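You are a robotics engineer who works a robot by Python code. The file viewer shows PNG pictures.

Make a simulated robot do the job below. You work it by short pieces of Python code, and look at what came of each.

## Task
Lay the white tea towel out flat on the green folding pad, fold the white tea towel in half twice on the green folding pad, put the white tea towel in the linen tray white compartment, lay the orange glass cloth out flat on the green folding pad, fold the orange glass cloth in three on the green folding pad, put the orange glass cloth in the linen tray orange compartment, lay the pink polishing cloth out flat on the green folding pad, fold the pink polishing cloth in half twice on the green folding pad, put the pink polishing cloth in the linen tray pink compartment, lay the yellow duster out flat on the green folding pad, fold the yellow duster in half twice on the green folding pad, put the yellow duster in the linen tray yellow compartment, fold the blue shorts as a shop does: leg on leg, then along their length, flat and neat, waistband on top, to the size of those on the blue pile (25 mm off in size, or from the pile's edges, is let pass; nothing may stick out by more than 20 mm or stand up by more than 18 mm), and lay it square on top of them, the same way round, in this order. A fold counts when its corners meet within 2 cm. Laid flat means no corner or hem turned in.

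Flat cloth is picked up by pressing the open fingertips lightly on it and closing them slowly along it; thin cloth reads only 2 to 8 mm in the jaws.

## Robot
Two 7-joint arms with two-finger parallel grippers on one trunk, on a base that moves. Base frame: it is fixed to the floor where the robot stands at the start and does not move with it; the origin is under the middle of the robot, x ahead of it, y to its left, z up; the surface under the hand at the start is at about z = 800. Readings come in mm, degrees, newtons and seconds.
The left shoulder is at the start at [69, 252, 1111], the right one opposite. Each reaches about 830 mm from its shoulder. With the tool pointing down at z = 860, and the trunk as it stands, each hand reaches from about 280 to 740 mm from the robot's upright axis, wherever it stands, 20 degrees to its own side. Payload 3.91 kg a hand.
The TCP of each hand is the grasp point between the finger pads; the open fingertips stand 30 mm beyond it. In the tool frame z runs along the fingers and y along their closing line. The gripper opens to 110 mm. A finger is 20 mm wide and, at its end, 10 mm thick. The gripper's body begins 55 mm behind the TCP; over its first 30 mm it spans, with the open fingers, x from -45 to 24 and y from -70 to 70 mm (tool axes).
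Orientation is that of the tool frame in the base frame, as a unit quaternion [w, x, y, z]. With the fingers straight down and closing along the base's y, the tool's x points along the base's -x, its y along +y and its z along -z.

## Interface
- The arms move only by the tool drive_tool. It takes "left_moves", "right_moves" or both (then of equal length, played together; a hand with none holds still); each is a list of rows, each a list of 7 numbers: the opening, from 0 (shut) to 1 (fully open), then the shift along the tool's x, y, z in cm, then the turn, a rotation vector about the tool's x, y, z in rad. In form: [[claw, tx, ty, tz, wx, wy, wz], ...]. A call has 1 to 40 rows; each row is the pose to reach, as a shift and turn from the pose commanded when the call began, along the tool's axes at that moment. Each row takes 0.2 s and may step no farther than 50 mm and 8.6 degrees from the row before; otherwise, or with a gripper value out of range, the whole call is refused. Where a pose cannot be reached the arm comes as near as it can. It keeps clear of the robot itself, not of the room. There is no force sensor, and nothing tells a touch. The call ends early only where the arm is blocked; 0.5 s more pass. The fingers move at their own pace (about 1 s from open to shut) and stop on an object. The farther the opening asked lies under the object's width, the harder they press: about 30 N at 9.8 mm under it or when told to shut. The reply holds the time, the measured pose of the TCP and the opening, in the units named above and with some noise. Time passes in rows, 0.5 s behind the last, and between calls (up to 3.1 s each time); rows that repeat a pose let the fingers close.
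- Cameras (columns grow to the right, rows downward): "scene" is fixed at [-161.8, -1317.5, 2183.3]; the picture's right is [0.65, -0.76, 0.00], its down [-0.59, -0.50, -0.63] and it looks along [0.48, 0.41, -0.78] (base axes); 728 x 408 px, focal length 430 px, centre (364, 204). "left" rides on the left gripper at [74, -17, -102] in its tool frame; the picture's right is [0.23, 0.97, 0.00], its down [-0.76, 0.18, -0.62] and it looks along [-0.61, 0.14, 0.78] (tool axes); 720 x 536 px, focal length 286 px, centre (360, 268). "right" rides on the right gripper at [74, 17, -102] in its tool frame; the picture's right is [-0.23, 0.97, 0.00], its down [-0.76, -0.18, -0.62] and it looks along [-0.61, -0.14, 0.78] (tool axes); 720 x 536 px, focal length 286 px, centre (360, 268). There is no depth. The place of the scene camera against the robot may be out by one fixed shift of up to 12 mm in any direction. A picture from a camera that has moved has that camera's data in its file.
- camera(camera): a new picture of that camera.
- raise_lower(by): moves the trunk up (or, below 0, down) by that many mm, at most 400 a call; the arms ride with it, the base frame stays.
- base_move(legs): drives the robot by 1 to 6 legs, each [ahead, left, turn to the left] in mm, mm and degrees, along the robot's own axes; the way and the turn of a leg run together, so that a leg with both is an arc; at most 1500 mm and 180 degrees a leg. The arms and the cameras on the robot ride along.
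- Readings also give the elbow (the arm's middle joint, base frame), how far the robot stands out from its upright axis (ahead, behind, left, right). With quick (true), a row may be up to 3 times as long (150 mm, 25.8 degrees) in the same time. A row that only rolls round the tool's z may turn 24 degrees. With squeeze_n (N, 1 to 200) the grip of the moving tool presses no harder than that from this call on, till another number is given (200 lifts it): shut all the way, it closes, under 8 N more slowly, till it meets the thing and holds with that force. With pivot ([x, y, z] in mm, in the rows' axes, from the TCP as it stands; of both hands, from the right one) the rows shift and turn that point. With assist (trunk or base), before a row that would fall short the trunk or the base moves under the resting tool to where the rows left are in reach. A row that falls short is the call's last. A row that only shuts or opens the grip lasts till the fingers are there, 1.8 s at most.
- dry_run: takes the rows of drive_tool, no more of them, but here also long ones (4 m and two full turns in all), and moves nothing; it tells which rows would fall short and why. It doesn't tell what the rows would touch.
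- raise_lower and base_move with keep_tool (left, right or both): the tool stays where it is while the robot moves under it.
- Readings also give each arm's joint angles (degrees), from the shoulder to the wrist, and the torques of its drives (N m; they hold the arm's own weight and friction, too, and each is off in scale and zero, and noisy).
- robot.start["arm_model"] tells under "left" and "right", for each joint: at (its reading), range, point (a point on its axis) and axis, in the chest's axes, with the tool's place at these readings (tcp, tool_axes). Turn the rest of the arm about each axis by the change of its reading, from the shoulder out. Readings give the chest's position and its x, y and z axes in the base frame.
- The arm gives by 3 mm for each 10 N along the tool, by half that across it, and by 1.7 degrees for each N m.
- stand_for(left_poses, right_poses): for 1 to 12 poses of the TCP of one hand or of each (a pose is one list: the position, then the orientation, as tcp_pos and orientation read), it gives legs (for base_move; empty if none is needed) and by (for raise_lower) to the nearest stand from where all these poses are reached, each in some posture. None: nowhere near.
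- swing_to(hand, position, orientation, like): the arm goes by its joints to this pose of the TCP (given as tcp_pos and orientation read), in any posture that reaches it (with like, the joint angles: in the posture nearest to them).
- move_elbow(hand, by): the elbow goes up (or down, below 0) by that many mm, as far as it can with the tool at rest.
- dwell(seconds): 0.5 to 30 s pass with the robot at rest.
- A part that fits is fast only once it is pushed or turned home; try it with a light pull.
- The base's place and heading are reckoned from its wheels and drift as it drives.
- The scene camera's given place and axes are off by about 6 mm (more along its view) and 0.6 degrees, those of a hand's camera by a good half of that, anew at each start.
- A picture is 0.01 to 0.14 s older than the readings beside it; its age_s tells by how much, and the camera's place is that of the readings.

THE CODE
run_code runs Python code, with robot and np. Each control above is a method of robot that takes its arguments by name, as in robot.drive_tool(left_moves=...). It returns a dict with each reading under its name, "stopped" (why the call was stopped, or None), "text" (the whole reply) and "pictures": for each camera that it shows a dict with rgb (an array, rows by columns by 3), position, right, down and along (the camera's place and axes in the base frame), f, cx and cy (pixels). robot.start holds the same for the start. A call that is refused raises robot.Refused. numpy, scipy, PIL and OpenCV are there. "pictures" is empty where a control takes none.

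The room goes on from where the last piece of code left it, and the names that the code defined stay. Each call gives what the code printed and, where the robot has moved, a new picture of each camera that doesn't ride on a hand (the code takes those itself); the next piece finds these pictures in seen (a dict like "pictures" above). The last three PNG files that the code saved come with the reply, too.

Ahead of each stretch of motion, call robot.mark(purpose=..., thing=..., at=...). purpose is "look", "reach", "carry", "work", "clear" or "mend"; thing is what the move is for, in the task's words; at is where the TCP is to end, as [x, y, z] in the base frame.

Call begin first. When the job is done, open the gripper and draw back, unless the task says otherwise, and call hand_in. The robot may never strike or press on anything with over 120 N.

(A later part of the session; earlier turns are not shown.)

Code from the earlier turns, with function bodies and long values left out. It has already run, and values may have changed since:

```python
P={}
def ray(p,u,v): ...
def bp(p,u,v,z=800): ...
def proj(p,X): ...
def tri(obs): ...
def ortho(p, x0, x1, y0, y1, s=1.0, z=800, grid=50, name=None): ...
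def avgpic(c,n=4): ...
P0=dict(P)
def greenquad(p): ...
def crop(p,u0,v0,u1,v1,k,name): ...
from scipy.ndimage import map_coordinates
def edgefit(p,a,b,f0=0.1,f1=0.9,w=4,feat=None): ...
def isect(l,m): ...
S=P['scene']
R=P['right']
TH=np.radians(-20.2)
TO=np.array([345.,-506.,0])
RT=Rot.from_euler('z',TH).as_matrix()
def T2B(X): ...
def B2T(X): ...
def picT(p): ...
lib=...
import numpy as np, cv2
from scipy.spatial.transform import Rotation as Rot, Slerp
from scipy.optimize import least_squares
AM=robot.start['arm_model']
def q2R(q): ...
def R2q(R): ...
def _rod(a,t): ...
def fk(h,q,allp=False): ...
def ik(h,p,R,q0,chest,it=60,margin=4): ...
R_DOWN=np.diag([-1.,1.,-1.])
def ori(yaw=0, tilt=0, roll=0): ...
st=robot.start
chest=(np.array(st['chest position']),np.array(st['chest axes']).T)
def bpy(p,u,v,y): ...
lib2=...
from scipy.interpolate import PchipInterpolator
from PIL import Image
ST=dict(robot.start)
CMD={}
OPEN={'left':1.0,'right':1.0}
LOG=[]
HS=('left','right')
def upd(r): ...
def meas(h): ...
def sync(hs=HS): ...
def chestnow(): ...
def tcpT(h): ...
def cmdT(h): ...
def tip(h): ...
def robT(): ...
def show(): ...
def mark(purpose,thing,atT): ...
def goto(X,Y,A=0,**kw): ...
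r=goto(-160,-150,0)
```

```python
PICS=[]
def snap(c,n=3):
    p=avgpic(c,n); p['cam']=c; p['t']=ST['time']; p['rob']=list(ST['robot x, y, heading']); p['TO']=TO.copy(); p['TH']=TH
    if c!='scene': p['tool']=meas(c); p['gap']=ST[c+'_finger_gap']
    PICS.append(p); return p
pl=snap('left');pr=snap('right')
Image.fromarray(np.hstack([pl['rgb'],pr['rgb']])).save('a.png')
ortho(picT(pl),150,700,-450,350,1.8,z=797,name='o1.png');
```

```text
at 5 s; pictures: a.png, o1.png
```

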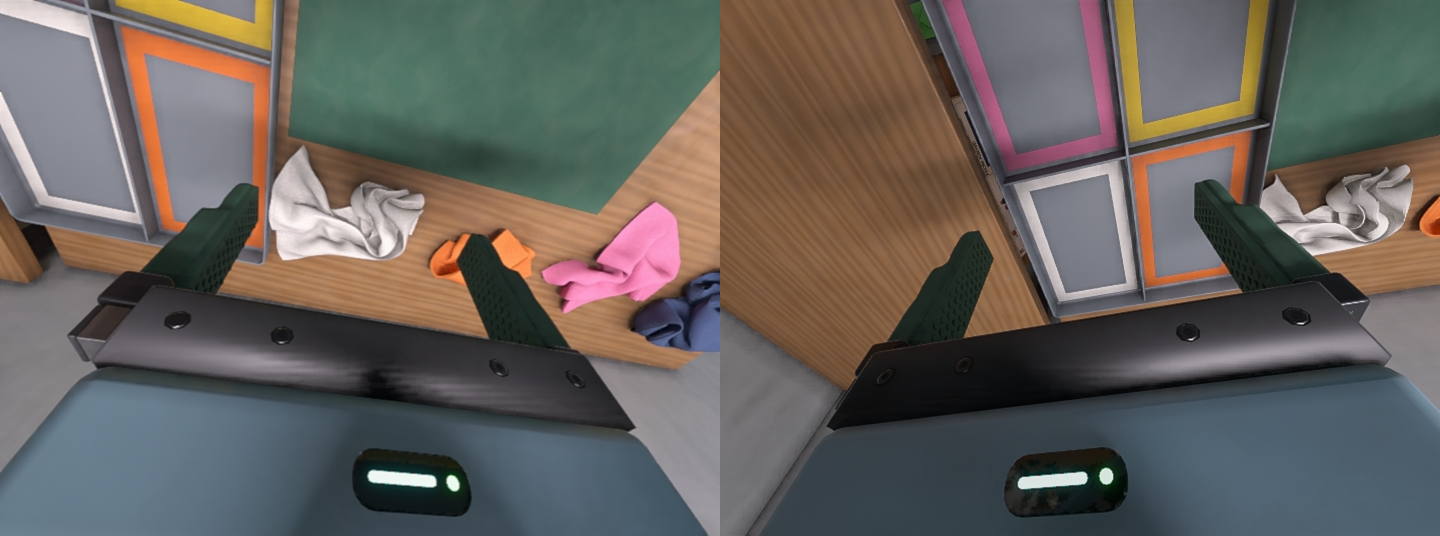

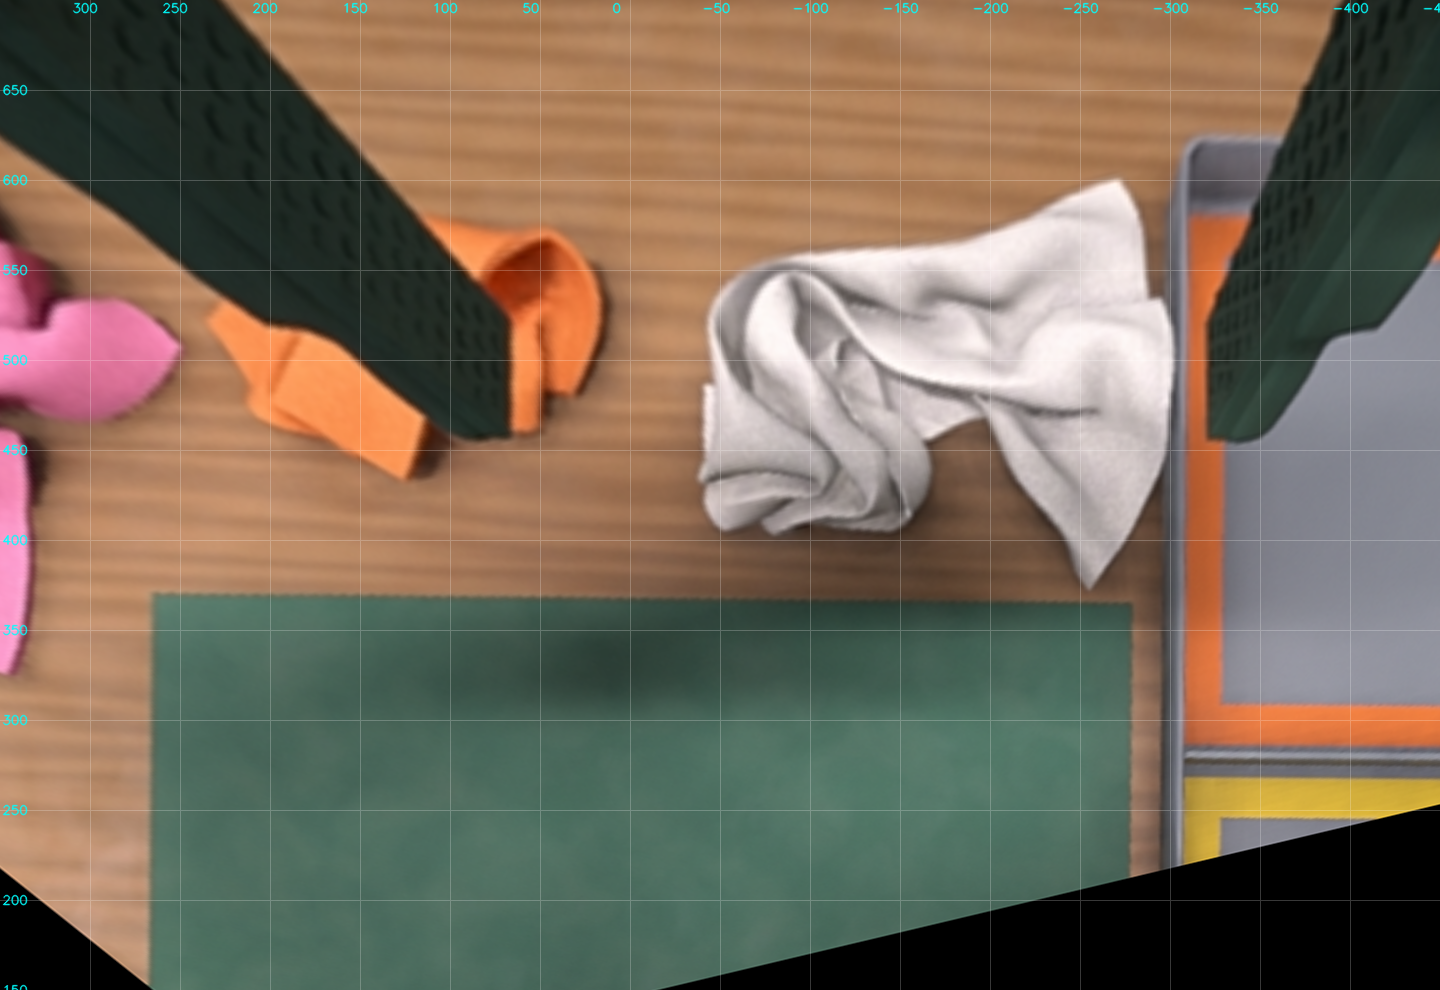

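```python
lib3 = r'''
def W(p,R=None,g=None): return (np.array(p,float),R,g)
def _dense(wp,n=400,knots=None):
    hs=list(wp); K=len(wp[hs[0]]); D={}
    for h in hs:
        c,Rc=cmdT(h); ps=[c+30*Rc[:,2]];Rs=[Rc];gs=[OPEN[h]*110]
        for p,R,g in wp[h]:
            ps.append(p);Rs.append(Rs[-1] if R is None else R);gs.append(gs[-1] if g is None else g)
        D[h]=(np.array(ps),Rs,np.array(gs))
    seg=np.array([max(max(np.linalg.norm(D[h][0][i+1]-D[h][0][i]),5*np.degrees(Rot.from_matrix(D[h][1][i+1]@D[h][1][i].T).magnitude()),0.5) for h in hs) for i in range(K)])
    kn=np.r_[0,np.cumsum(seg)]; s=np.linspace(0,kn[-1],n); out={}
    for h in hs:
        ps,Rs,gs=D[h]
        out[h]=(PchipInterpolator(kn,ps)(s),Slerp(kn,Rot.from_matrix(np.array(Rs)))(s),np.interp(s,kn,gs))
    return out
def plan(wp,v=180,w=35,ramp=0.5,quick=False):
    D=_dense(wp); hs=list(D); dt=0
    for h in hs:
        p,Rr,g=D[h]; tcp=p-30*Rr.as_matrix()[:,:,2]
        dt=np.maximum(dt,np.maximum(np.maximum(np.linalg.norm(np.diff(tcp,axis=0),axis=1),np.linalg.norm(np.diff(p,axis=0),axis=1))/v,np.degrees((Rr[1:]*Rr[:-1].inv()).magnitude())/w))
    cum=np.r_[0,np.cumsum(dt+1e-6)]; L=cum[-1]
    N=max(2,int(np.ceil((L+min(ramp,L))/0.2))); T=N*0.2; ta=max(min(ramp,T/2),1e-3)
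    tt=np.linspace(0,T,1001); vel=np.minimum(1,np.minimum(tt,T-tt)/ta); pos=np.cumsum(vel); pos=(pos-pos[0])/(pos[-1]-pos[0])*L
    idx=np.interp(np.interp(np.arange(1,N+1)*0.2,tt,pos),cum,np.arange(len(cum)))
    out={}
    for h in hs:
        p,Rr,g=D[h]; ar=np.arange(len(p)); Rs=Slerp(ar,Rr)(np.clip(idx,0,len(p)-1)).as_matrix()
        ps=np.stack([np.interp(idx,ar,p[:,k]) for k in range(3)],1)
        out[h]=[(ps[i],Rs[i],float(np.interp(idx[i],ar,g))) for i in range(N)]
    return out
def torows(h,seq):
    c,Rc=CMD[h]; rows=[]
    for p,R,g in seq:
        pb=T2B(p-30*R[:,2]); Rb=RT@R
        rows.append([float(np.clip(g/110,0,1))]+[float(x) for x in Rc.T@(pb-c)/10]+[float(x) for x in Rot.from_matrix(Rc.T@Rb).as_rotvec()])
    return rows
def play(seqs,dry=False,**kw):
    N=len(next(iter(seqs.values())))
    if dry:
        st=max(1,int(np.ceil(N/40))); ii=list(range(N-1,-1,-st))[::-1]
        r=robot.dry_run(**{h+'_moves':torows(h,[s[i] for i in ii]) for h,s in seqs.items()}); print('DRY',N,r['text']); return r
    for a in range(0,N,40):
        r=upd(robot.drive_tool(**{h+'_moves':torows(h,s[a:a+40]) for h,s in seqs.items()},**kw)); LOG.append(r['text'])
        for h,s in seqs.items():
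            p,R,g=s[a:a+40][-1]; CMD[h]=(T2B(p-30*R[:,2]),RT@R); OPEN[h]=float(np.clip(g/110,0,1))
        bad=[h for h in seqs if np.linalg.norm(meas(h)[0]-CMD[h][0])>12]
        extra=[l for l in r['text'].split('\n') if not l.startswith(('time','left_','right_','trunk travel','robot x','stands out','chest '))]
        if extra: print('NOTE',extra)
        if r['stopped'] or bad:
            print('!!! STOPPED',r['stopped'],bad); show(); sync(list(seqs)); raise RuntimeError('move fell short')
    return r
def move(left=None,right=None,v=180,w=35,ramp=0.5,dry=False,hold=0,**kw):
    wp={h:x for h,x in(('left',left),('right',right)) if x is not None}
    s=plan(wp,v,w,ramp)
    for h in s: s[h]=s[h]+[s[h][-1]]*hold
    return play(s,dry,**kw)
def here(h):
    c,R=cmdT(h); return c+30*R[:,2],R
def grip(left=None,right=None,n=1,**kw):
    s={}
    for h,g in(('left',left),('right',right)):
        if g is None: continue
        p,R=here(h); g0=OPEN[h]*110
        s[h]=[(p,R,g0+(g-g0)*(i+1)/n) for i in range(n)]
    return play(s,**kw)
def both(name='a.png',n=3):
    pl=snap('left',n);pr=snap('right',n)
    Image.fromarray(np.hstack([pl['rgb'][:400][::-1,::-1],pr['rgb'][:400][::-1,::-1]])).save(name); return pl,pr
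'''
open('lib3.py','w').write(lib3); exec(lib3)
Lw=[W([375,-245,900],ori(0,15),60)]
Rw=[W([400,-480,1050],ori(-10,10),80),W([560,-265,900],ori(-30,20),60)]
Lw=[W([330,-210,1000],ori(0,10),80)]+Lw
move(Lw,Rw,dry=True);
```

```text
DRY 18 right hand would fall short: row 13, 14, 15, 16, 17, 18 (row 13: joint 2 at its end (1 is at the shoulder); short by 36.0 mm and 2.0 degrees; another posture of the arm reaches the last pose; with assist the robot looks for a place from which the rows are in reach)
at 5 s; pictures: scene
```

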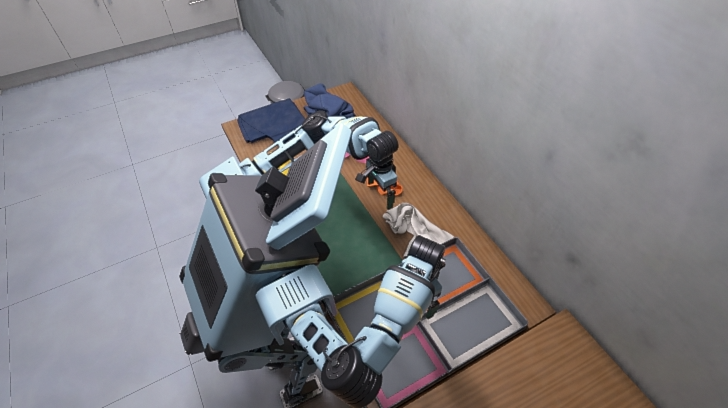

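```python
def ikT(h,p,R,q0=None,ch=None,**kw):
    return ik(h,T2B(np.array(p,float)-30*R[:,2]),RT@R,ST[h+'_joint angles'] if q0 is None else q0,ch or chestnow(),**kw)
def fkT(h,q):
    cp,cR=chestnow(); P_,O_,pts,_=fk(h,q,True); O=RT.T@cR@O_
    return B2T(cp+cR@P_)+30*O[:,2],O,B2T(cp+pts@cR.T)
qr=np.array(ST['right_joint angles'])
for tgt,R_ in(([470,-380,1000],ori(-15,15)),([560,-265,900],ori(-30,20)),([576,-254,800],ori(-40,20))):
  for q0 in([100,20,-70,70,90,-90,60],[80,30,-50,60,80,-60,30],[60,20,-20,60,40,-50,0]):
    q,e=ikT('right',tgt,R_,q0); print(tgt,q.round(),round(e,1),fkT('right',q)[2][3].round())
q,e=ikT('right',[470,-380,1000],ori(-15,15),[100,20,-70,70,90,-90,60])
for t in np.linspace(0,1,9):
    p,O,pts=fkT('right',qr+(q-qr)*t); print(p.round(),O[:,2].round(2),pts[3].round(),pts[5].round())
print(fkT('left',ST['left_joint angles'])[2].round())
```

```text
[470, -380, 1000] [ 120.   34.  -73.   85.   75. -101.   64.] 0.1 [ 210. -578. 1122.]
[470, -380, 1000] [ 112.   31.  -61.   86.   67. -108.   61.] 0.2 [ 216. -567. 1090.]
[470, -380, 1000] [ 109.   29.  -56.   85.   63. -111.   60.] 0.0 [ 218. -559. 1075.]
[560, -265, 900] [116.   5. -83.  48.  64. -87.  73.] 0.1 [ 251. -416. 1095.]
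[560, -265, 900] [110.   4. -69.  48.  51. -92.  70.] 0.1 [ 248. -410. 1070.]
[560, -265, 900] [  97.   -9.  -26.   48.    6. -101.   53.] 0.0 [ 230. -354. 1012.]
[576, -254, 800] [109. -15. -85.   9.  62. -73.  68.] 2.8 [ 226. -304. 1057.]
[576, -254, 800] [107. -15. -70.   9.  47. -74.  68.] 2.8 [ 227. -304. 1059.]
[576, -254, 800] [105. -17. -22.   9.  -1. -75.  64.] 2.8 [ 228. -307. 1061.]
[ 202. -554. 1136.] [ 0.  0. -1.] [ -66. -695. 1298.] [ 202. -554. 1356.]
[ 214. -609. 1113.] [ 0.09  0.12 -0.99] [ -85. -728. 1238.] [ 195. -635. 1331.]
[ 233. -640. 1073.] [ 0.14  0.22 -0.97] [ -79. -747. 1174.] [ 203. -688. 1286.]
[ 264. -641. 1027.] [ 0.15  0.3  -0.94] [ -50. -751. 1117.] [ 232. -708. 1234.]
[ 307. -614.  987.] [ 0.13  0.35 -0.93] [  -3. -741. 1074.] [ 278. -690. 1192.]
[ 354. -565.  963.] [ 0.11  0.34 -0.94] [  56. -717. 1052.] [ 331. -639. 1169.]
[ 399. -503.  957.] [ 0.1   0.26 -0.96] [ 117. -680. 1054.] [ 378. -561. 1168.]
[ 438. -439.  970.] [ 0.14  0.12 -0.98] [ 171. -633. 1079.] [ 408. -466. 1186.]
[ 470. -380. 1000.] [ 0.25 -0.07 -0.97] [ 210. -578. 1122.] [ 415. -365. 1213.]
[[ -85.   16. 1111.]
 [ -85.   86. 1111.]
 [   9.   96. 1143.]
 [ 229.   91. 1226.]
 [ 273.    8. 1268.]
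 [ 306. -185. 1342.]
 [ 306. -184. 1287.]]
at 5 s; pictures: none, as the robot has not moved
```

```python
def swing(h,p,R,like):
    r=upd(robot.swing_to(hand=h,position=[float(x) for x in T2B(np.array(p,float)-30*R[:,2])],orientation=R2q(RT@R),like=[float(x) for x in like]))
    CMD[h]=(T2B(np.array(p,float)-30*R[:,2]),RT@R)
    if np.linalg.norm(CMD[h][0]-meas(h)[0])>4: sync([h])
    return r
mark('reach','white tea towel',[480,-370,1010])
r=swing('right',[480,-370,980],ori(-10,15),[120,34,-73,85,75,-101,64]); show()
pl,pr=both()
ortho(picT(pr),300,700,-450,50,2.4,z=801,name='o1.png');
```

```text
left tip [ 305.4 -182.3 1121.6] err [-0.5  2.4 -0.7] ang 0.0 gap 109.9 q [ 138    6  -73   80  106 -111   80]
right tip [ 479.3 -371.7  980.2] err [-0.7 -1.6  0.2] ang 0.4 gap 109.9 q [119  33 -75  84  75 -97  59]
robot [-154.7 -164.6    0.3] chest 1117.9 t 9.3 stopped None
at 9 s; pictures: scene, a.png, o1.png
```

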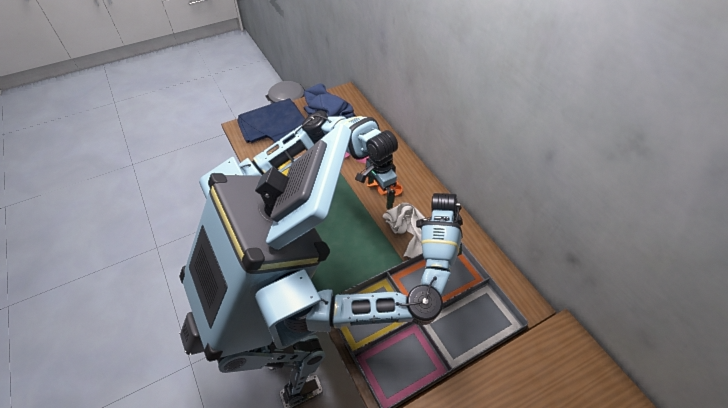

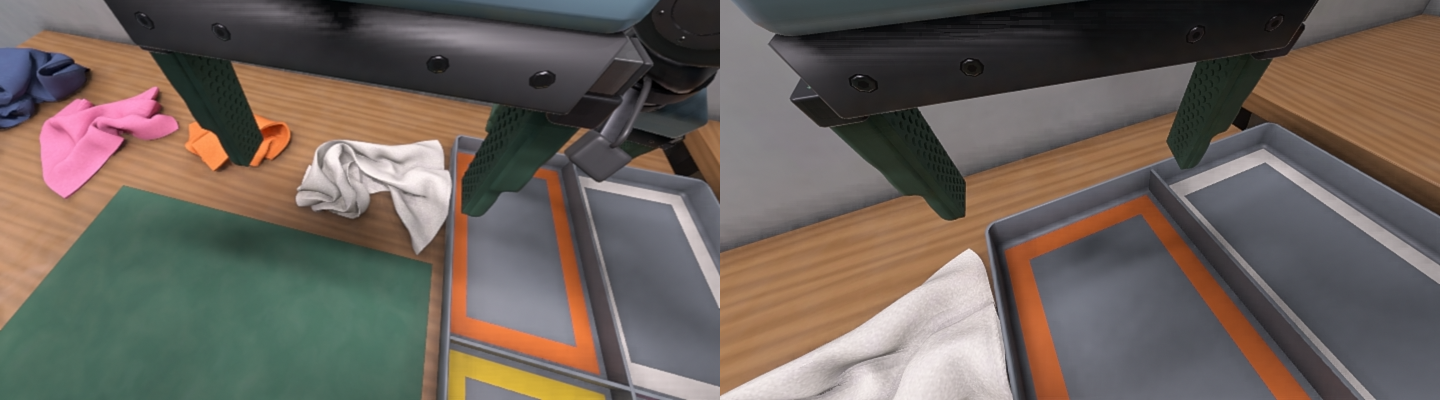

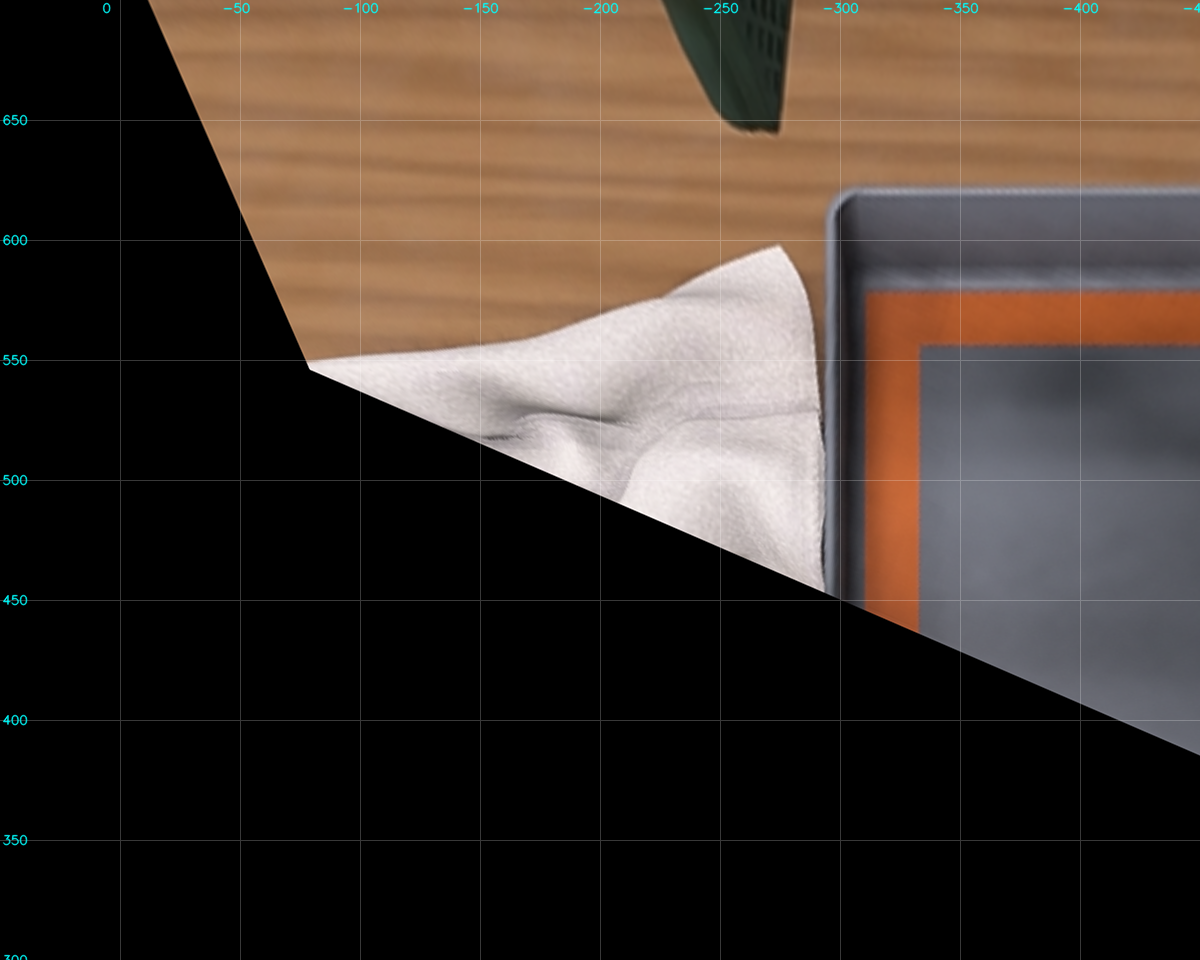

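```python
mark('reach','white tea towel',[408,-254,830])
Lw=[W([360,-225,960],ori(0,8),50),W([398,-252,850],ori(0,10),36)]
move(Lw,dry=True)
move(Lw,v=220); show()
pl=snap('left')
Image.fromarray(pl['rgb'][::-1,::-1]).save('a.png')
ortho(picT(pl),330,560,-340,-100,4,z=802,grid=20,name='o1.png');
```

```text
DRY 11 every row is in reach
NOTE ["left joints allow a turn about the tool's z of: [240.0, -100.0]"]
left tip [ 399.2 -251.1  850.2] err [1.1 1.  0.2] ang 0.2 gap 36.2 q [118  -4 -98  69  82 -80  75]
right tip [ 479.3 -371.5  980.2] err [-0.8 -1.4  0.2] ang 0.4 gap 109.9 q [118  33 -75  84  74 -97  59]
robot [-154.7 -164.6    0.3] chest 1121.0 t 11.8 stopped None
at 12 s; pictures: scene, a.png, o1.png
```

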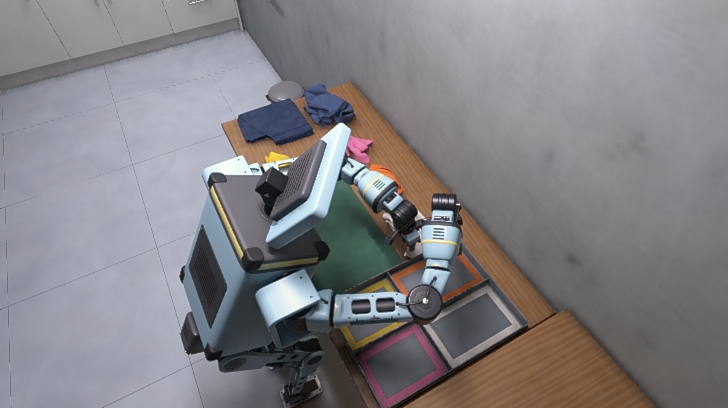

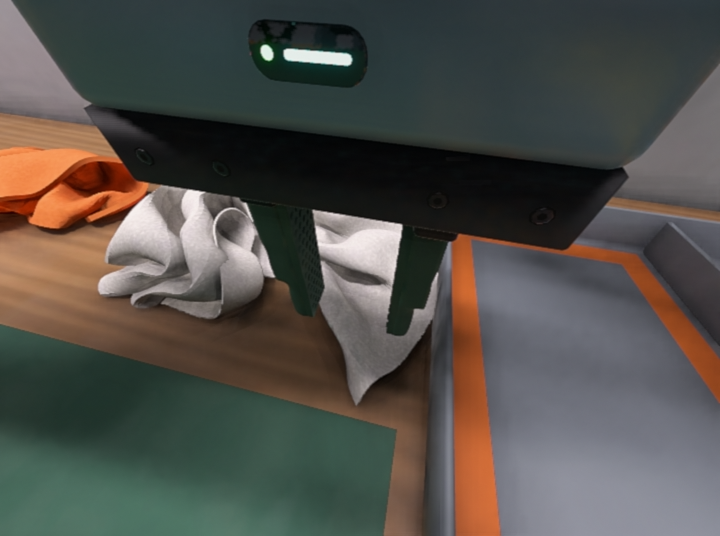

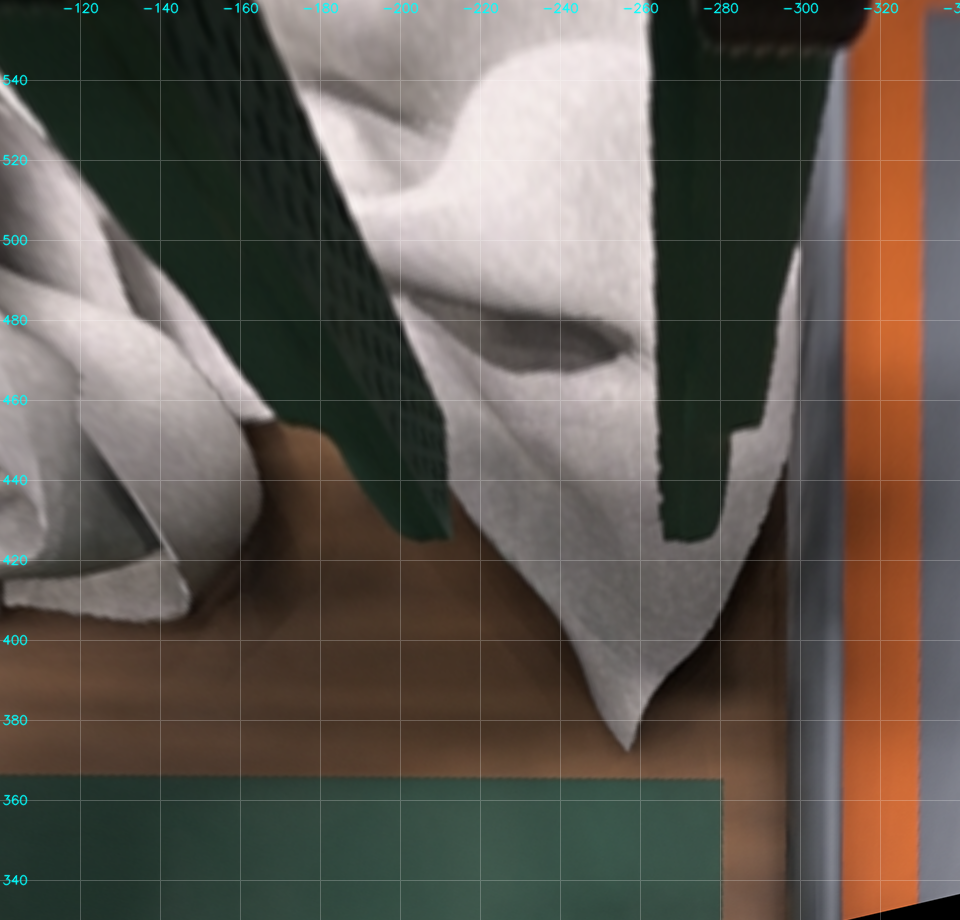

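```python
CAMT={}
for h in HS:
    ps=[p for p in PICS if p['cam']==h]
    ts=[];Rs=[]
    for p in ps:
        c,Rc=p['tool']; ts.append(Rc.T@(p['position']-c)); Rs.append(Rc.T@np.array([p['right'],p['down'],p['along']]).T)
    print(h,np.round(ts,1),np.mean(Rs,0).round(4))
    CAMT[h]=(np.array([74,-17 if h=='left' else 17,-102.]),Rot.from_matrix(np.array(Rs)).mean().as_matrix())
def toolpic(p):
    t,Rm=CAMT[p['cam']]; q=dict(p); q['position']=t; q['right'],q['down'],q['along']=Rm.T; return q
def fingerov(p,box,k=5):
    q=toolpic(p); u0,v0,u1,v1=box
    im=cv2.resize((255*(p['rgb'][v0:v1,u0:u1]/255.)**0.6).astype(np.uint8),None,fx=k,fy=k,interpolation=cv2.INTER_CUBIC)
    g=p['gap']/2
    for s in(-1,1):
        for pts in([[10,s*g,-20],[10,s*g,30],[-10,s*g,30],[-10,s*g,-20]],[[10,s*g,30],[10,s*(g+10),30],[10,s*(g+10),0]]):
            uv=(proj(q,pts)-[u0,v0]+.5)*k
            cv2.polylines(im,[uv.round().astype(np.int32)],False,(255,0,0),1,cv2.LINE_AA)
    return im
Image.fromarray(fingerov(PICS[-1],(260,180,490,350))).save('a.png')
Image.fromarray(np.vstack([fingerov(PICS[0],(140,160,580,350),3),fingerov(PICS[1],(140,160,580,350),3)])).save('b.png')
```

```text
left [[  73.5  -15.1 -100.9]
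 [  74.1  -16.7 -102.5]
 [  72.8  -16.5 -101. ]] [[ 0.2263 -0.762  -0.6068]
 [ 0.974   0.1777  0.14  ]
 [ 0.0011 -0.6227  0.7825]]
right [[  73.6   15.2 -102.9]
 [  72.8   18.5 -102.5]] [[-0.2264 -0.7614 -0.6074]
 [ 0.974  -0.1771 -0.1412]
 [ 0.     -0.6236  0.7817]]
at 12 s; pictures: a.png, b.png
```

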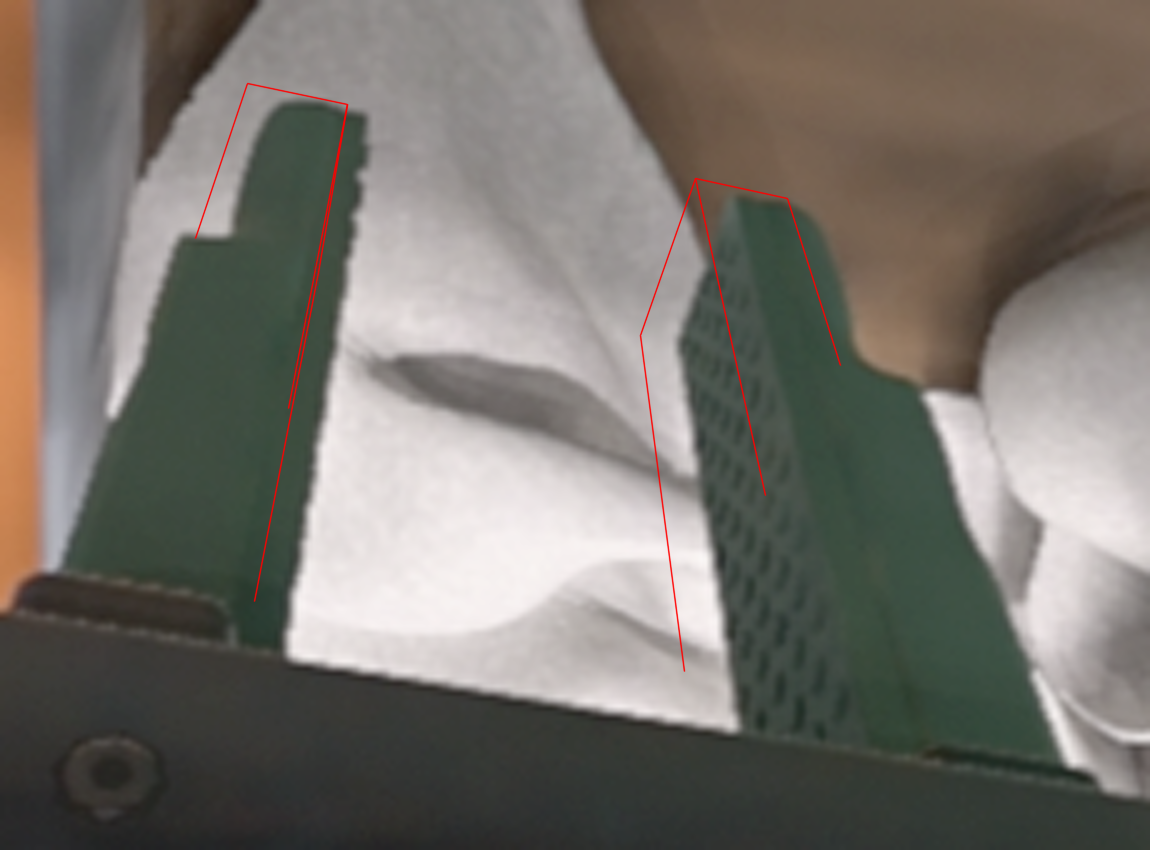

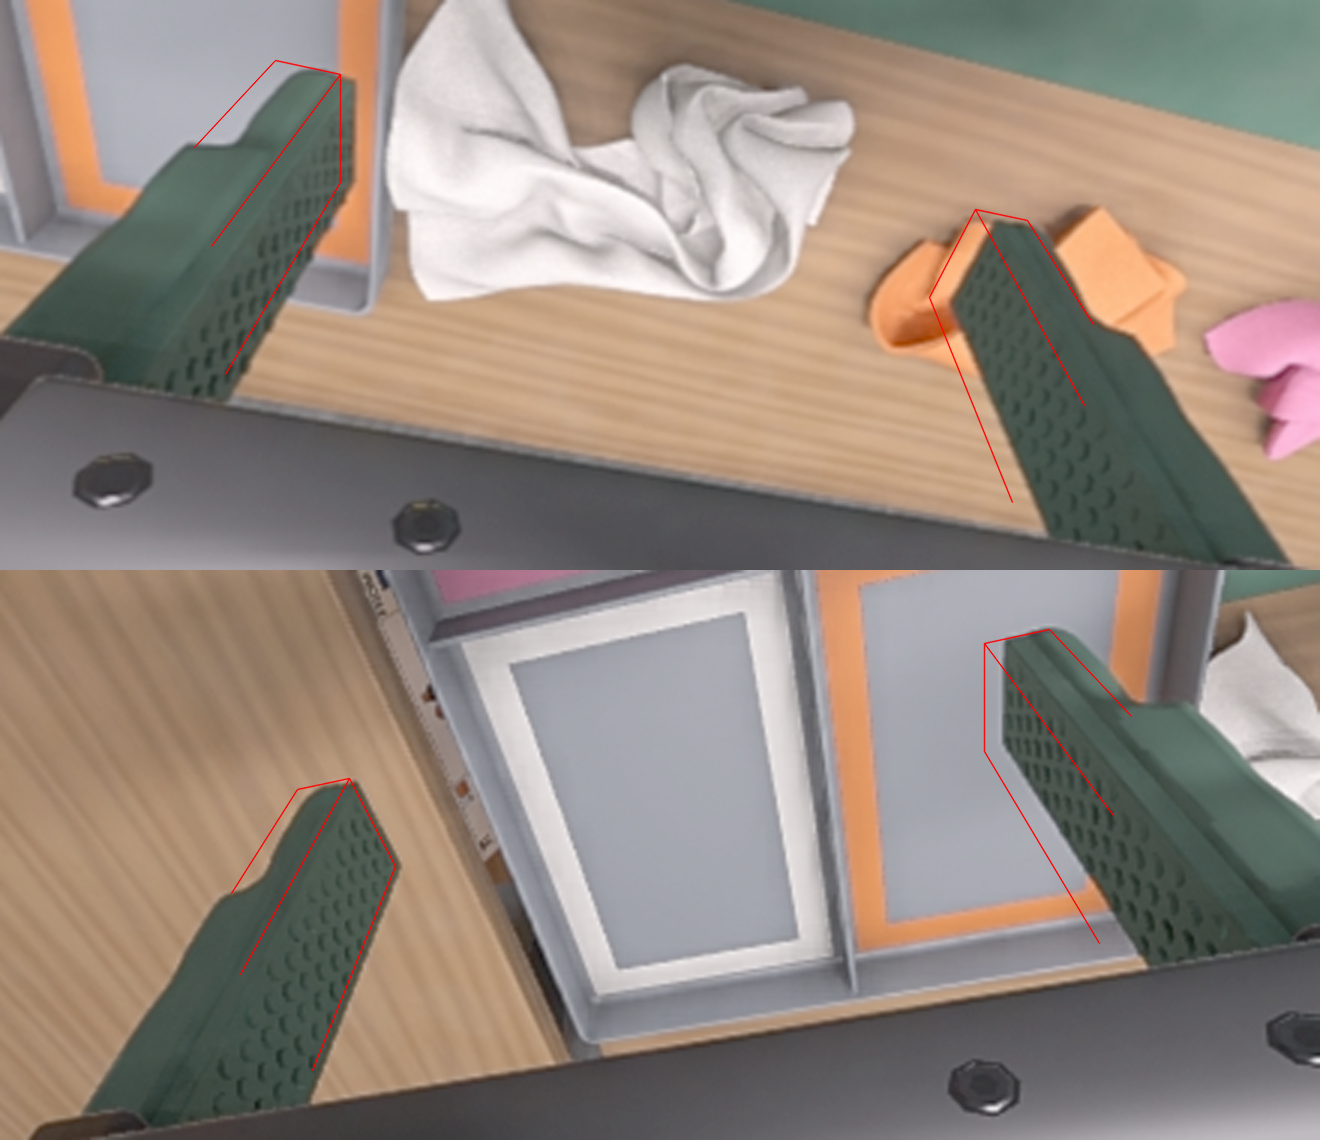

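```python
FP={'left':[(36.2,-1,1,333.2,203),(36.2,1,1,407,219.4),(36.2,1,-1,395.8,248.6),(109.9,-1,1,258.3,186.7),(109.9,-1,-1,257.7,220.7),(109.9,1,1,471.7,233.7),(109.9,1,-1,457,260)],
'right':[(109.9,-1,1,257.7,230.3),(109.9,-1,-1,273.3,258.7),(109.9,1,1,475,183.7),(109.9,1,-1,474.3,217.3)]}
CAL={h:np.zeros(6) for h in HS}
def corr(p,cal=None):
    h=p['cam']; q=dict(p)
    c=(CAL[h] if cal is None else cal)
    Rc=np.array([p['right'],p['down'],p['along']]).T
    q['position']=np.array(p['position'])+Rc@c[:3]
    q['right'],q['down'],q['along']=(Rc@Rot.from_rotvec(np.radians(c[3:])).as_matrix()).T
    return q
def padedges(pT,w=7):
    # edge points of the pad near their predicted place
    img=pT['rgb'].astype(float); g=(img[...,1]-img[...,0])/(img.sum(2)+30)*3; out=[]
    C=np.array([[0,270,800.5],[360,270,800.5],[360,-270,800.5],[0,-270,800.5]])
    for e in range(4):
        a,b=C[e],C[(e+1)%4]
        for t in np.linspace(.04,.96,30):
            X=a+(b-a)*t
            if (X-pT['position'])@pT['along']<30: continue
            inn=np.array([180,0,800.5])-(a+b)/2; inn/=np.linalg.norm(inn)
            u=proj(pT,X); d=proj(pT,X+(b-a)*.01)-u; d/=np.linalg.norm(d); n=np.array([-d[1],d[0]]); ni=proj(pT,X+inn)-u
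            if n@ni<0:n=-n
            ww=max(2.5,w*abs(n@ni)); s=np.arange(-ww-2,ww+2,.25); q=u+s[:,None]*n
            if q.min()<2 or q[:,0].max()>img.shape[1]-3 or q[:,1].max()>img.shape[0]-3: continue
            v=np.mean([map_coordinates(g,[q[:,1]+k*d[1],q[:,0]+k*d[0]],order=1) for k in(-2,-1,0,1,2)],0)
            if not(0.15<v[-8:].mean()<0.6): continue
            gr=np.convolve(np.gradient(v),np.ones(5)/5,'same'); i=gr.argmax()
            if i<10 or i>len(s)-11: continue
            lo=v[max(0,i-12):i-7].mean(); hi=v[i+8:i+13].mean()
            if not(-0.55<lo<-0.15 and hi>0.15): continue
            cq=q[i+9].round().astype(int); col=img[cq[1],cq[0]]
            if col[1]<55: continue
            sl_=slice(max(0,i-8),i+9); wg=np.maximum(gr[sl_]-.3*gr[i],0)
            out.append((e,*(u+n*(wg*s[sl_]).sum()/wg.sum())))
    return out
def edgeres(pT,pts,z=800.5,dims=(360,540),fr=(0,0,0)):
    r=[]
    for e,u,v in pts:
        X=bp(pT,u,v,z)[:2]-fr[:2]; a=np.radians(fr[2]); X=np.array([X[0]*np.cos(a)+X[1]*np.sin(a),-X[0]*np.sin(a)+X[1]*np.cos(a)])
        r.append([X[1]-dims[1]/2,X[0]-dims[0],X[1]+dims[1]/2,X[0]][int(e)])
    return np.array(r)
for h,c in(('left','left'),('right','right'),('scene','scene')): P0[h]['cam']=h
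grp=[(P0['left'],0),(P0['right'],0)]+[(p,1) for p in PICS]
E=[padedges(picT(p),16) for p,_ in grp]; print([np.bincount([e[0] for e in x],minlength=4) for x in E])
def res(x):
    cal={'left':x[:6],'right':x[6:12]}; r=[x[:3]/3,x[3:6]/.35,x[6:9]/3,x[9:12]/.35,[(x[12]-10)/1,x[13]/1,(x[14]-800.5)/5,(x[15]-360)/5,(x[16]-540)/5]]
    for h in HS:
        t,Rm=CAMT[h]; q=corr(dict(cam=h,position=t,right=Rm[:,0],down=Rm[:,1],along=Rm[:,2],f=285.7,cx=360,cy=268),cal[h])
        for g,s,f,u,v in FP[h]: r.append((proj(q,[f*x[12],s*(g/2+x[13]),30])-[u-.5,v-.5])/.7)
    for (p,k),e in zip(grp,E):
        if e: r.append(edgeres(picT(corr(p,cal[p['cam']])),e,x[14],x[15:17],x[17+3*k:20+3*k])/2.5)
    return np.concatenate(r)
x0=np.r_[np.zeros(12),10,0,800.5,360,540,np.zeros(6)]
sol=least_squares(res,x0,loss='soft_l1'); x=sol.x
print(x[:6].round(2),x[6:12].round(2),x[12:17].round(2),x[17:].round(2),np.abs(sol.fun).mean())
```

```text
[array([29, 11,  0,  2]), array([30, 23, 30, 30]), array([16, 30, 12,  0]), array([ 0, 13,  0,  0]), array([16, 30, 12,  0]), array([0, 0, 0, 0]), array([ 0, 10,  2,  0])]
[-2.53 -0.94 -1.51 -0.09 -0.19 -0.22] [-2.6  -0.07 -0.15 -0.17  0.18  0.25] [  9.48   1.37 797.79 360.52 541.13] [  0.78  -1.37  -0.24   6.46 -11.12  -0.34] 0.14021362321106584
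at 12 s; pictures: none, as the robot has not moved
```

```python
CAL={'left':x[:6].copy(),'right':x[6:12].copy(),'scene':np.zeros(6)}
ZT=798.5
def shiftframe(fr):
    global TO,TH,RT
    TO=T2B([fr[0],fr[1],0]); TH=TH+np.radians(fr[2]); RT=Rot.from_euler('z',TH).as_matrix()
shiftframe(x[20:23])
def PT(p):
    q=picT(corr(p)); q['cam']=p['cam']; return q
def reloc(ps,w=14,apply=True):
    qs=[picT(corr(p)) for p in ps]; Es=[padedges(q,w) for q in qs]
    f=lambda fr: np.concatenate([edgeres(q,e,ZT,(360.3,540.6),fr)/1.5 for q,e in zip(qs,Es) if e]+[fr/[8,8,.7]])
    s=least_squares(f,np.zeros(3),loss='soft_l1')
    print('reloc',s.x.round(2),[np.bincount([k[0] for k in e],minlength=4).tolist() for e in Es],'res %.2f'%(1.5*np.abs(s.fun).mean()))
    if apply: shiftframe(s.x)
ortho(PT(PICS[-1]),330,480,-320,-170,5,z=ZT+2,grid=10,name='o1.png')
ortho(PT(PICS[-2]),500,650,-320,-170,5,z=ZT+2,grid=10,name='o2.png'); show()
```

```text
left tip [ 394.1 -237.6  850.2] err [1.1 1.  0.2] ang 0.2 gap 36.2 q [118  -4 -98  69  82 -80  75]
right tip [ 474.9 -357.6  980.2] err [-0.8 -1.4  0.2] ang 0.4 gap 109.9 q [118  33 -75  84  74 -97  59]
robot [-160.2 -154.5    0.6] chest 1121.0 t 11.8 stopped None
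at 12 s; pictures: o1.png, o2.png
```

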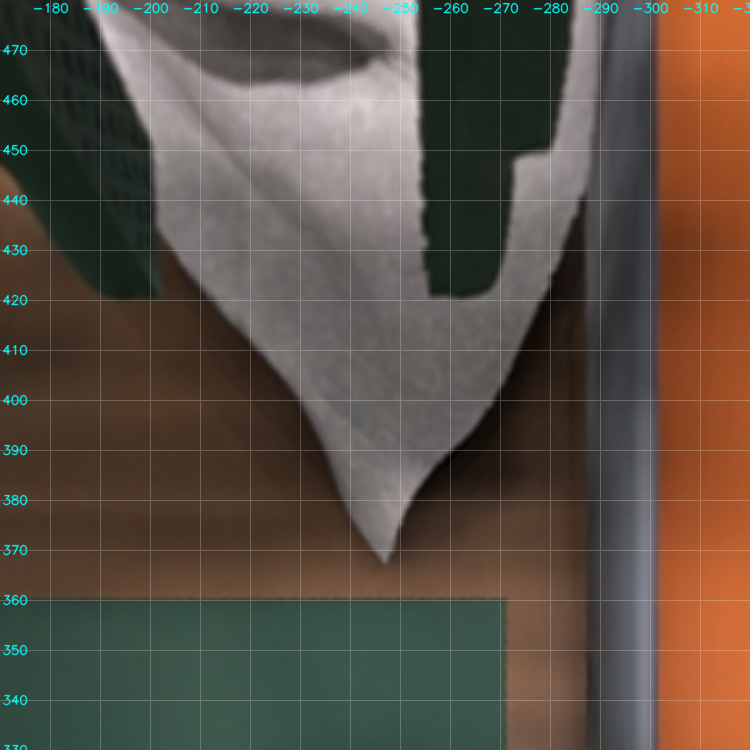

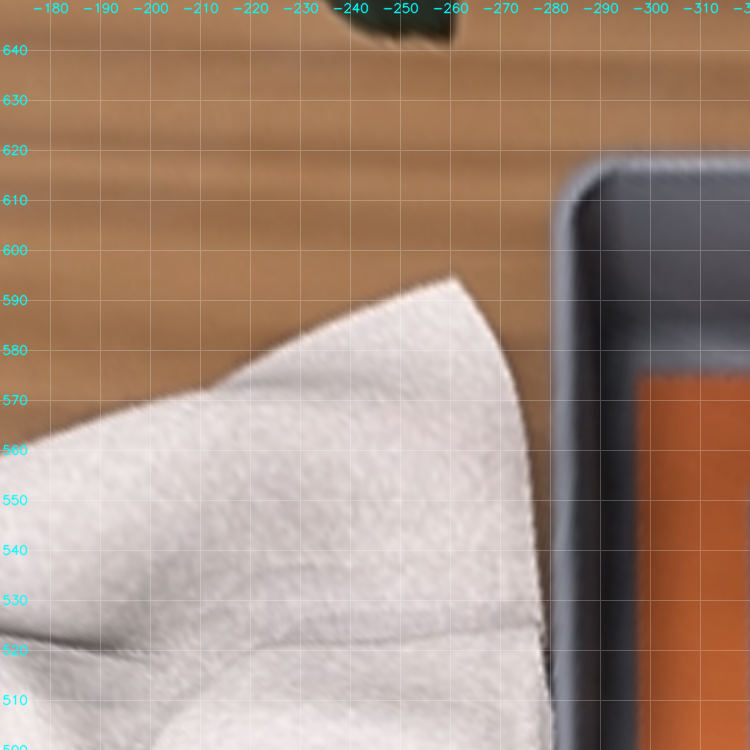

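```python
mark('reach','white tea towel',[392,-247,828])
move([W([396,-247,815],ori(0,8),36),W([397,-247,798])],v=50); show(); print(ST['left_joint torques'])
pl=snap('left'); Image.fromarray(pl['rgb'][::-1,::-1]).save('a.png')
```

```text
NOTE ["left joints allow a turn about the tool's z of: [240.0, -100.0]"]
left tip [ 396.1 -245.8  802. ] err [-1.   1.4  4. ] ang 0.6 gap 36.2 q [113  -7 -99  62  80 -77  71]
right tip [ 475.3 -356.8  980.9] err [-0.4 -0.6  0.9] ang 0.4 gap 109.9 q [118  33 -75  84  74 -97  59]
robot [-160.2 -154.5    0.6] chest 1120.9 t 13.6 stopped None
[12.35, -0.75, 3.67, -2.38, 0.06, 0.53, -0.15]
at 14 s; pictures: scene, a.png
```

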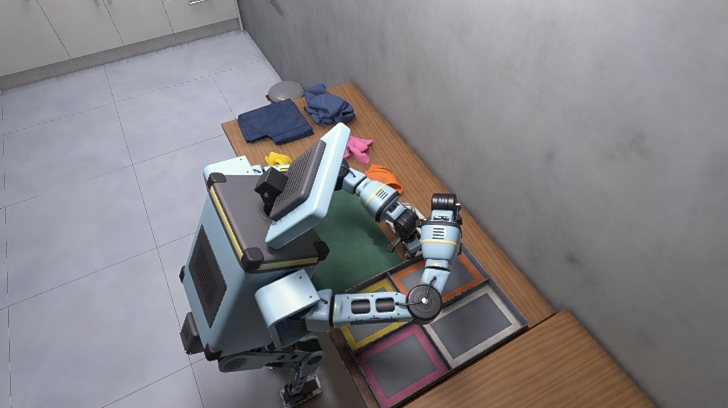

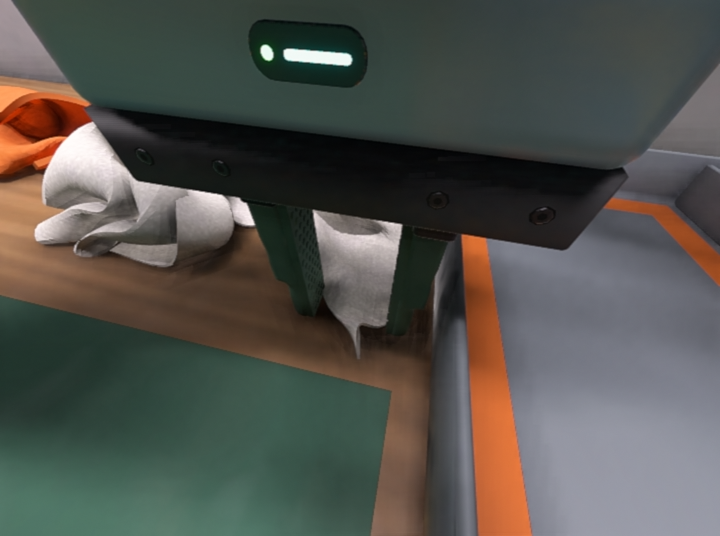

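```python
ZT=800.0
def pinch(left=None,right=None,n=6,**kw):
    # left/right: tip z to hold while closing
    s={}
    for h,z in(('left',left),('right',right)):
        if z is None: continue
        p,R=here(h); p=p.copy(); p[2]=z; g0=OPEN[h]*110
        s[h]=[(p,R,g0*(1-(i+1)/n)) for i in range(n)]
    return play(s,**kw)
mark('work','white tea towel',[392,-247,830])
pinch(left=799.3); show()
p1=snap('left')
move([W([397,-243,830],ori(0,8,-10)),W([392,-200,865],ori(0,5,-38))],v=120); show()
p2=snap('left'); p3=snap('right')
Image.fromarray(np.hstack([p1['rgb'][::-1,::-1],p2['rgb'][::-1,::-1]])).save('a.png')
ortho(PT(p3),450,650,-320,-100,4,z=ZT+2,grid=10,name='o2.png');
```

```text
NOTE ["left joints allow a turn about the tool's z of: [240.0, -100.0]"]
left tip [ 397.9 -247.4  801.5] err [ 0.8 -0.2  2.2] ang 0.5 gap 2.7 q [113  -8 -98  62  80 -77  71]
right tip [ 475.5 -357.2  980.5] err [-0.2 -0.9  0.5] ang 0.4 gap 109.9 q [118  33 -75  84  74 -97  59]
robot [-160.2 -154.5    0.6] chest 1120.7 t 16.0 stopped None
NOTE ["left joints allow a turn about the tool's z of: [230.0, -110.0]"]
left tip [ 391.3 -199.9  864.4] err [-0.9  0.2 -0.7] ang 0.3 gap 2.7 q [105  23 -83  89  91 -55  59]
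right tip [ 476.4 -355.5  979.8] err [ 0.7  0.7 -0.2] ang 0.3 gap 109.9 q [118  33 -75  84  74 -97  59]
robot [-160.2 -154.5    0.6] chest 1120.1 t 18.1 stopped None
at 18 s; pictures: scene, a.png, o2.png
```

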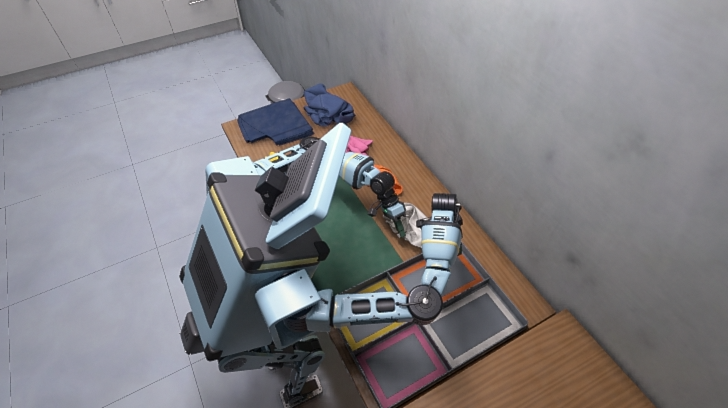

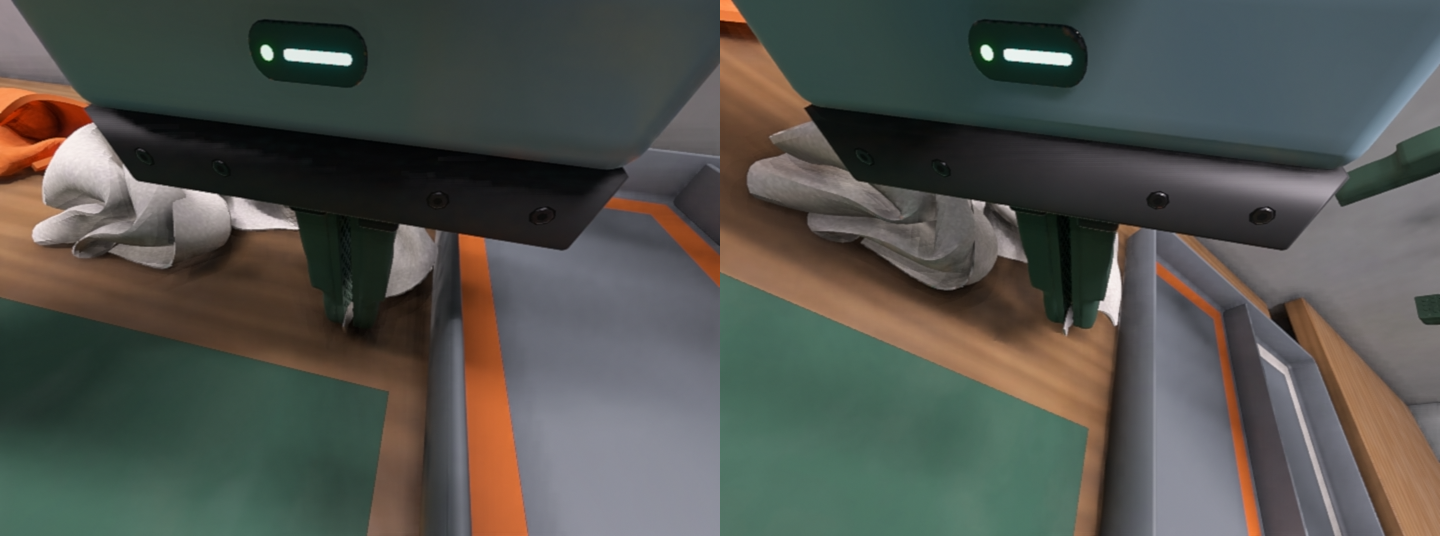

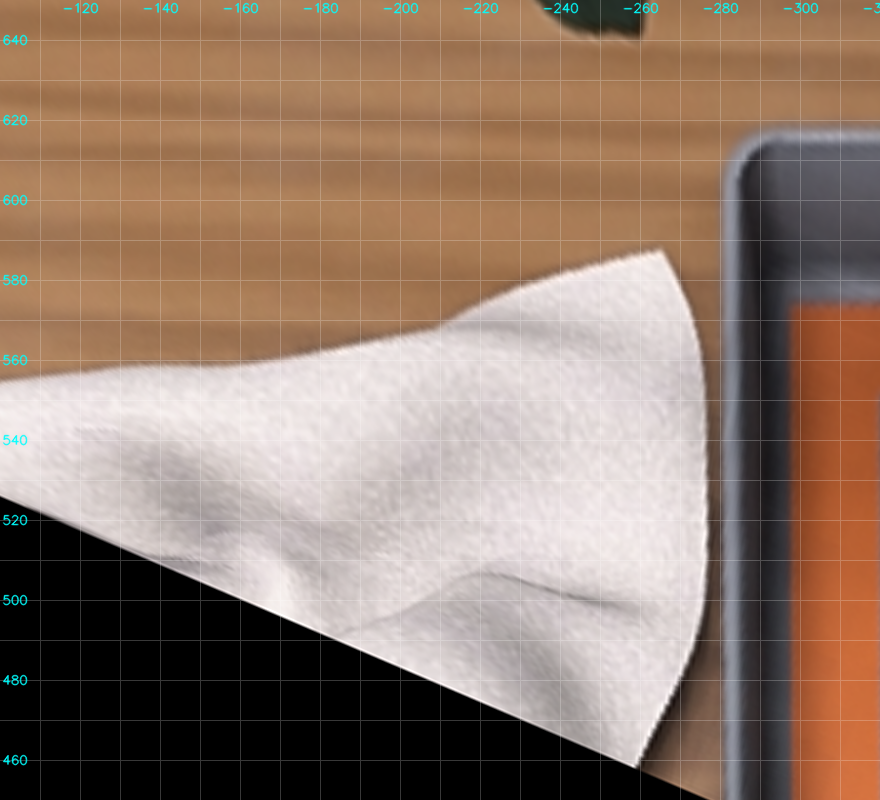

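```python
_play=play
def play(seqs,dry=False,**kw):
    import io,contextlib
    b=io.StringIO()
    try:
        with contextlib.redirect_stdout(b): r=_play(seqs,dry,**kw)
    finally:
        for l in b.getvalue().split('\n'):
            if l and not(l.startswith('NOTE') and l.count('joints allow')==l.count('", "')+l.count("', '")+1 and 'joints allow' in l): print(l)
    return r
Rw=[W([520,-275,900],ori(-20,22),45),W([556,-248,825],ori(-25,25),36),W([561,-250,802.5])]
r=move(right=Rw,dry=True)
if 'every row' in r['text']:
    mark('reach','white tea towel',[550,-245,830])
    move(right=Rw,v=110); show()
    p=snap('right'); Image.fromarray(p['rgb'][::-1,::-1]).save('a.png')
```

```text
DRY 10 every row is in reach
left tip [ 390.4 -198.9  864.3] err [-1.7  1.  -0.7] ang 0.2 gap 2.7 q [105  23 -83  89  91 -55  59]
right tip [ 561.8 -248.5  806. ] err [0.7 1.5 3.5] ang 0.2 gap 35.5 q [105   5 -84  49  52 -77  73]
robot [-160.3 -154.5    0.6] chest 1122.6 t 21.1 stopped None
at 21 s; pictures: scene, a.png
```

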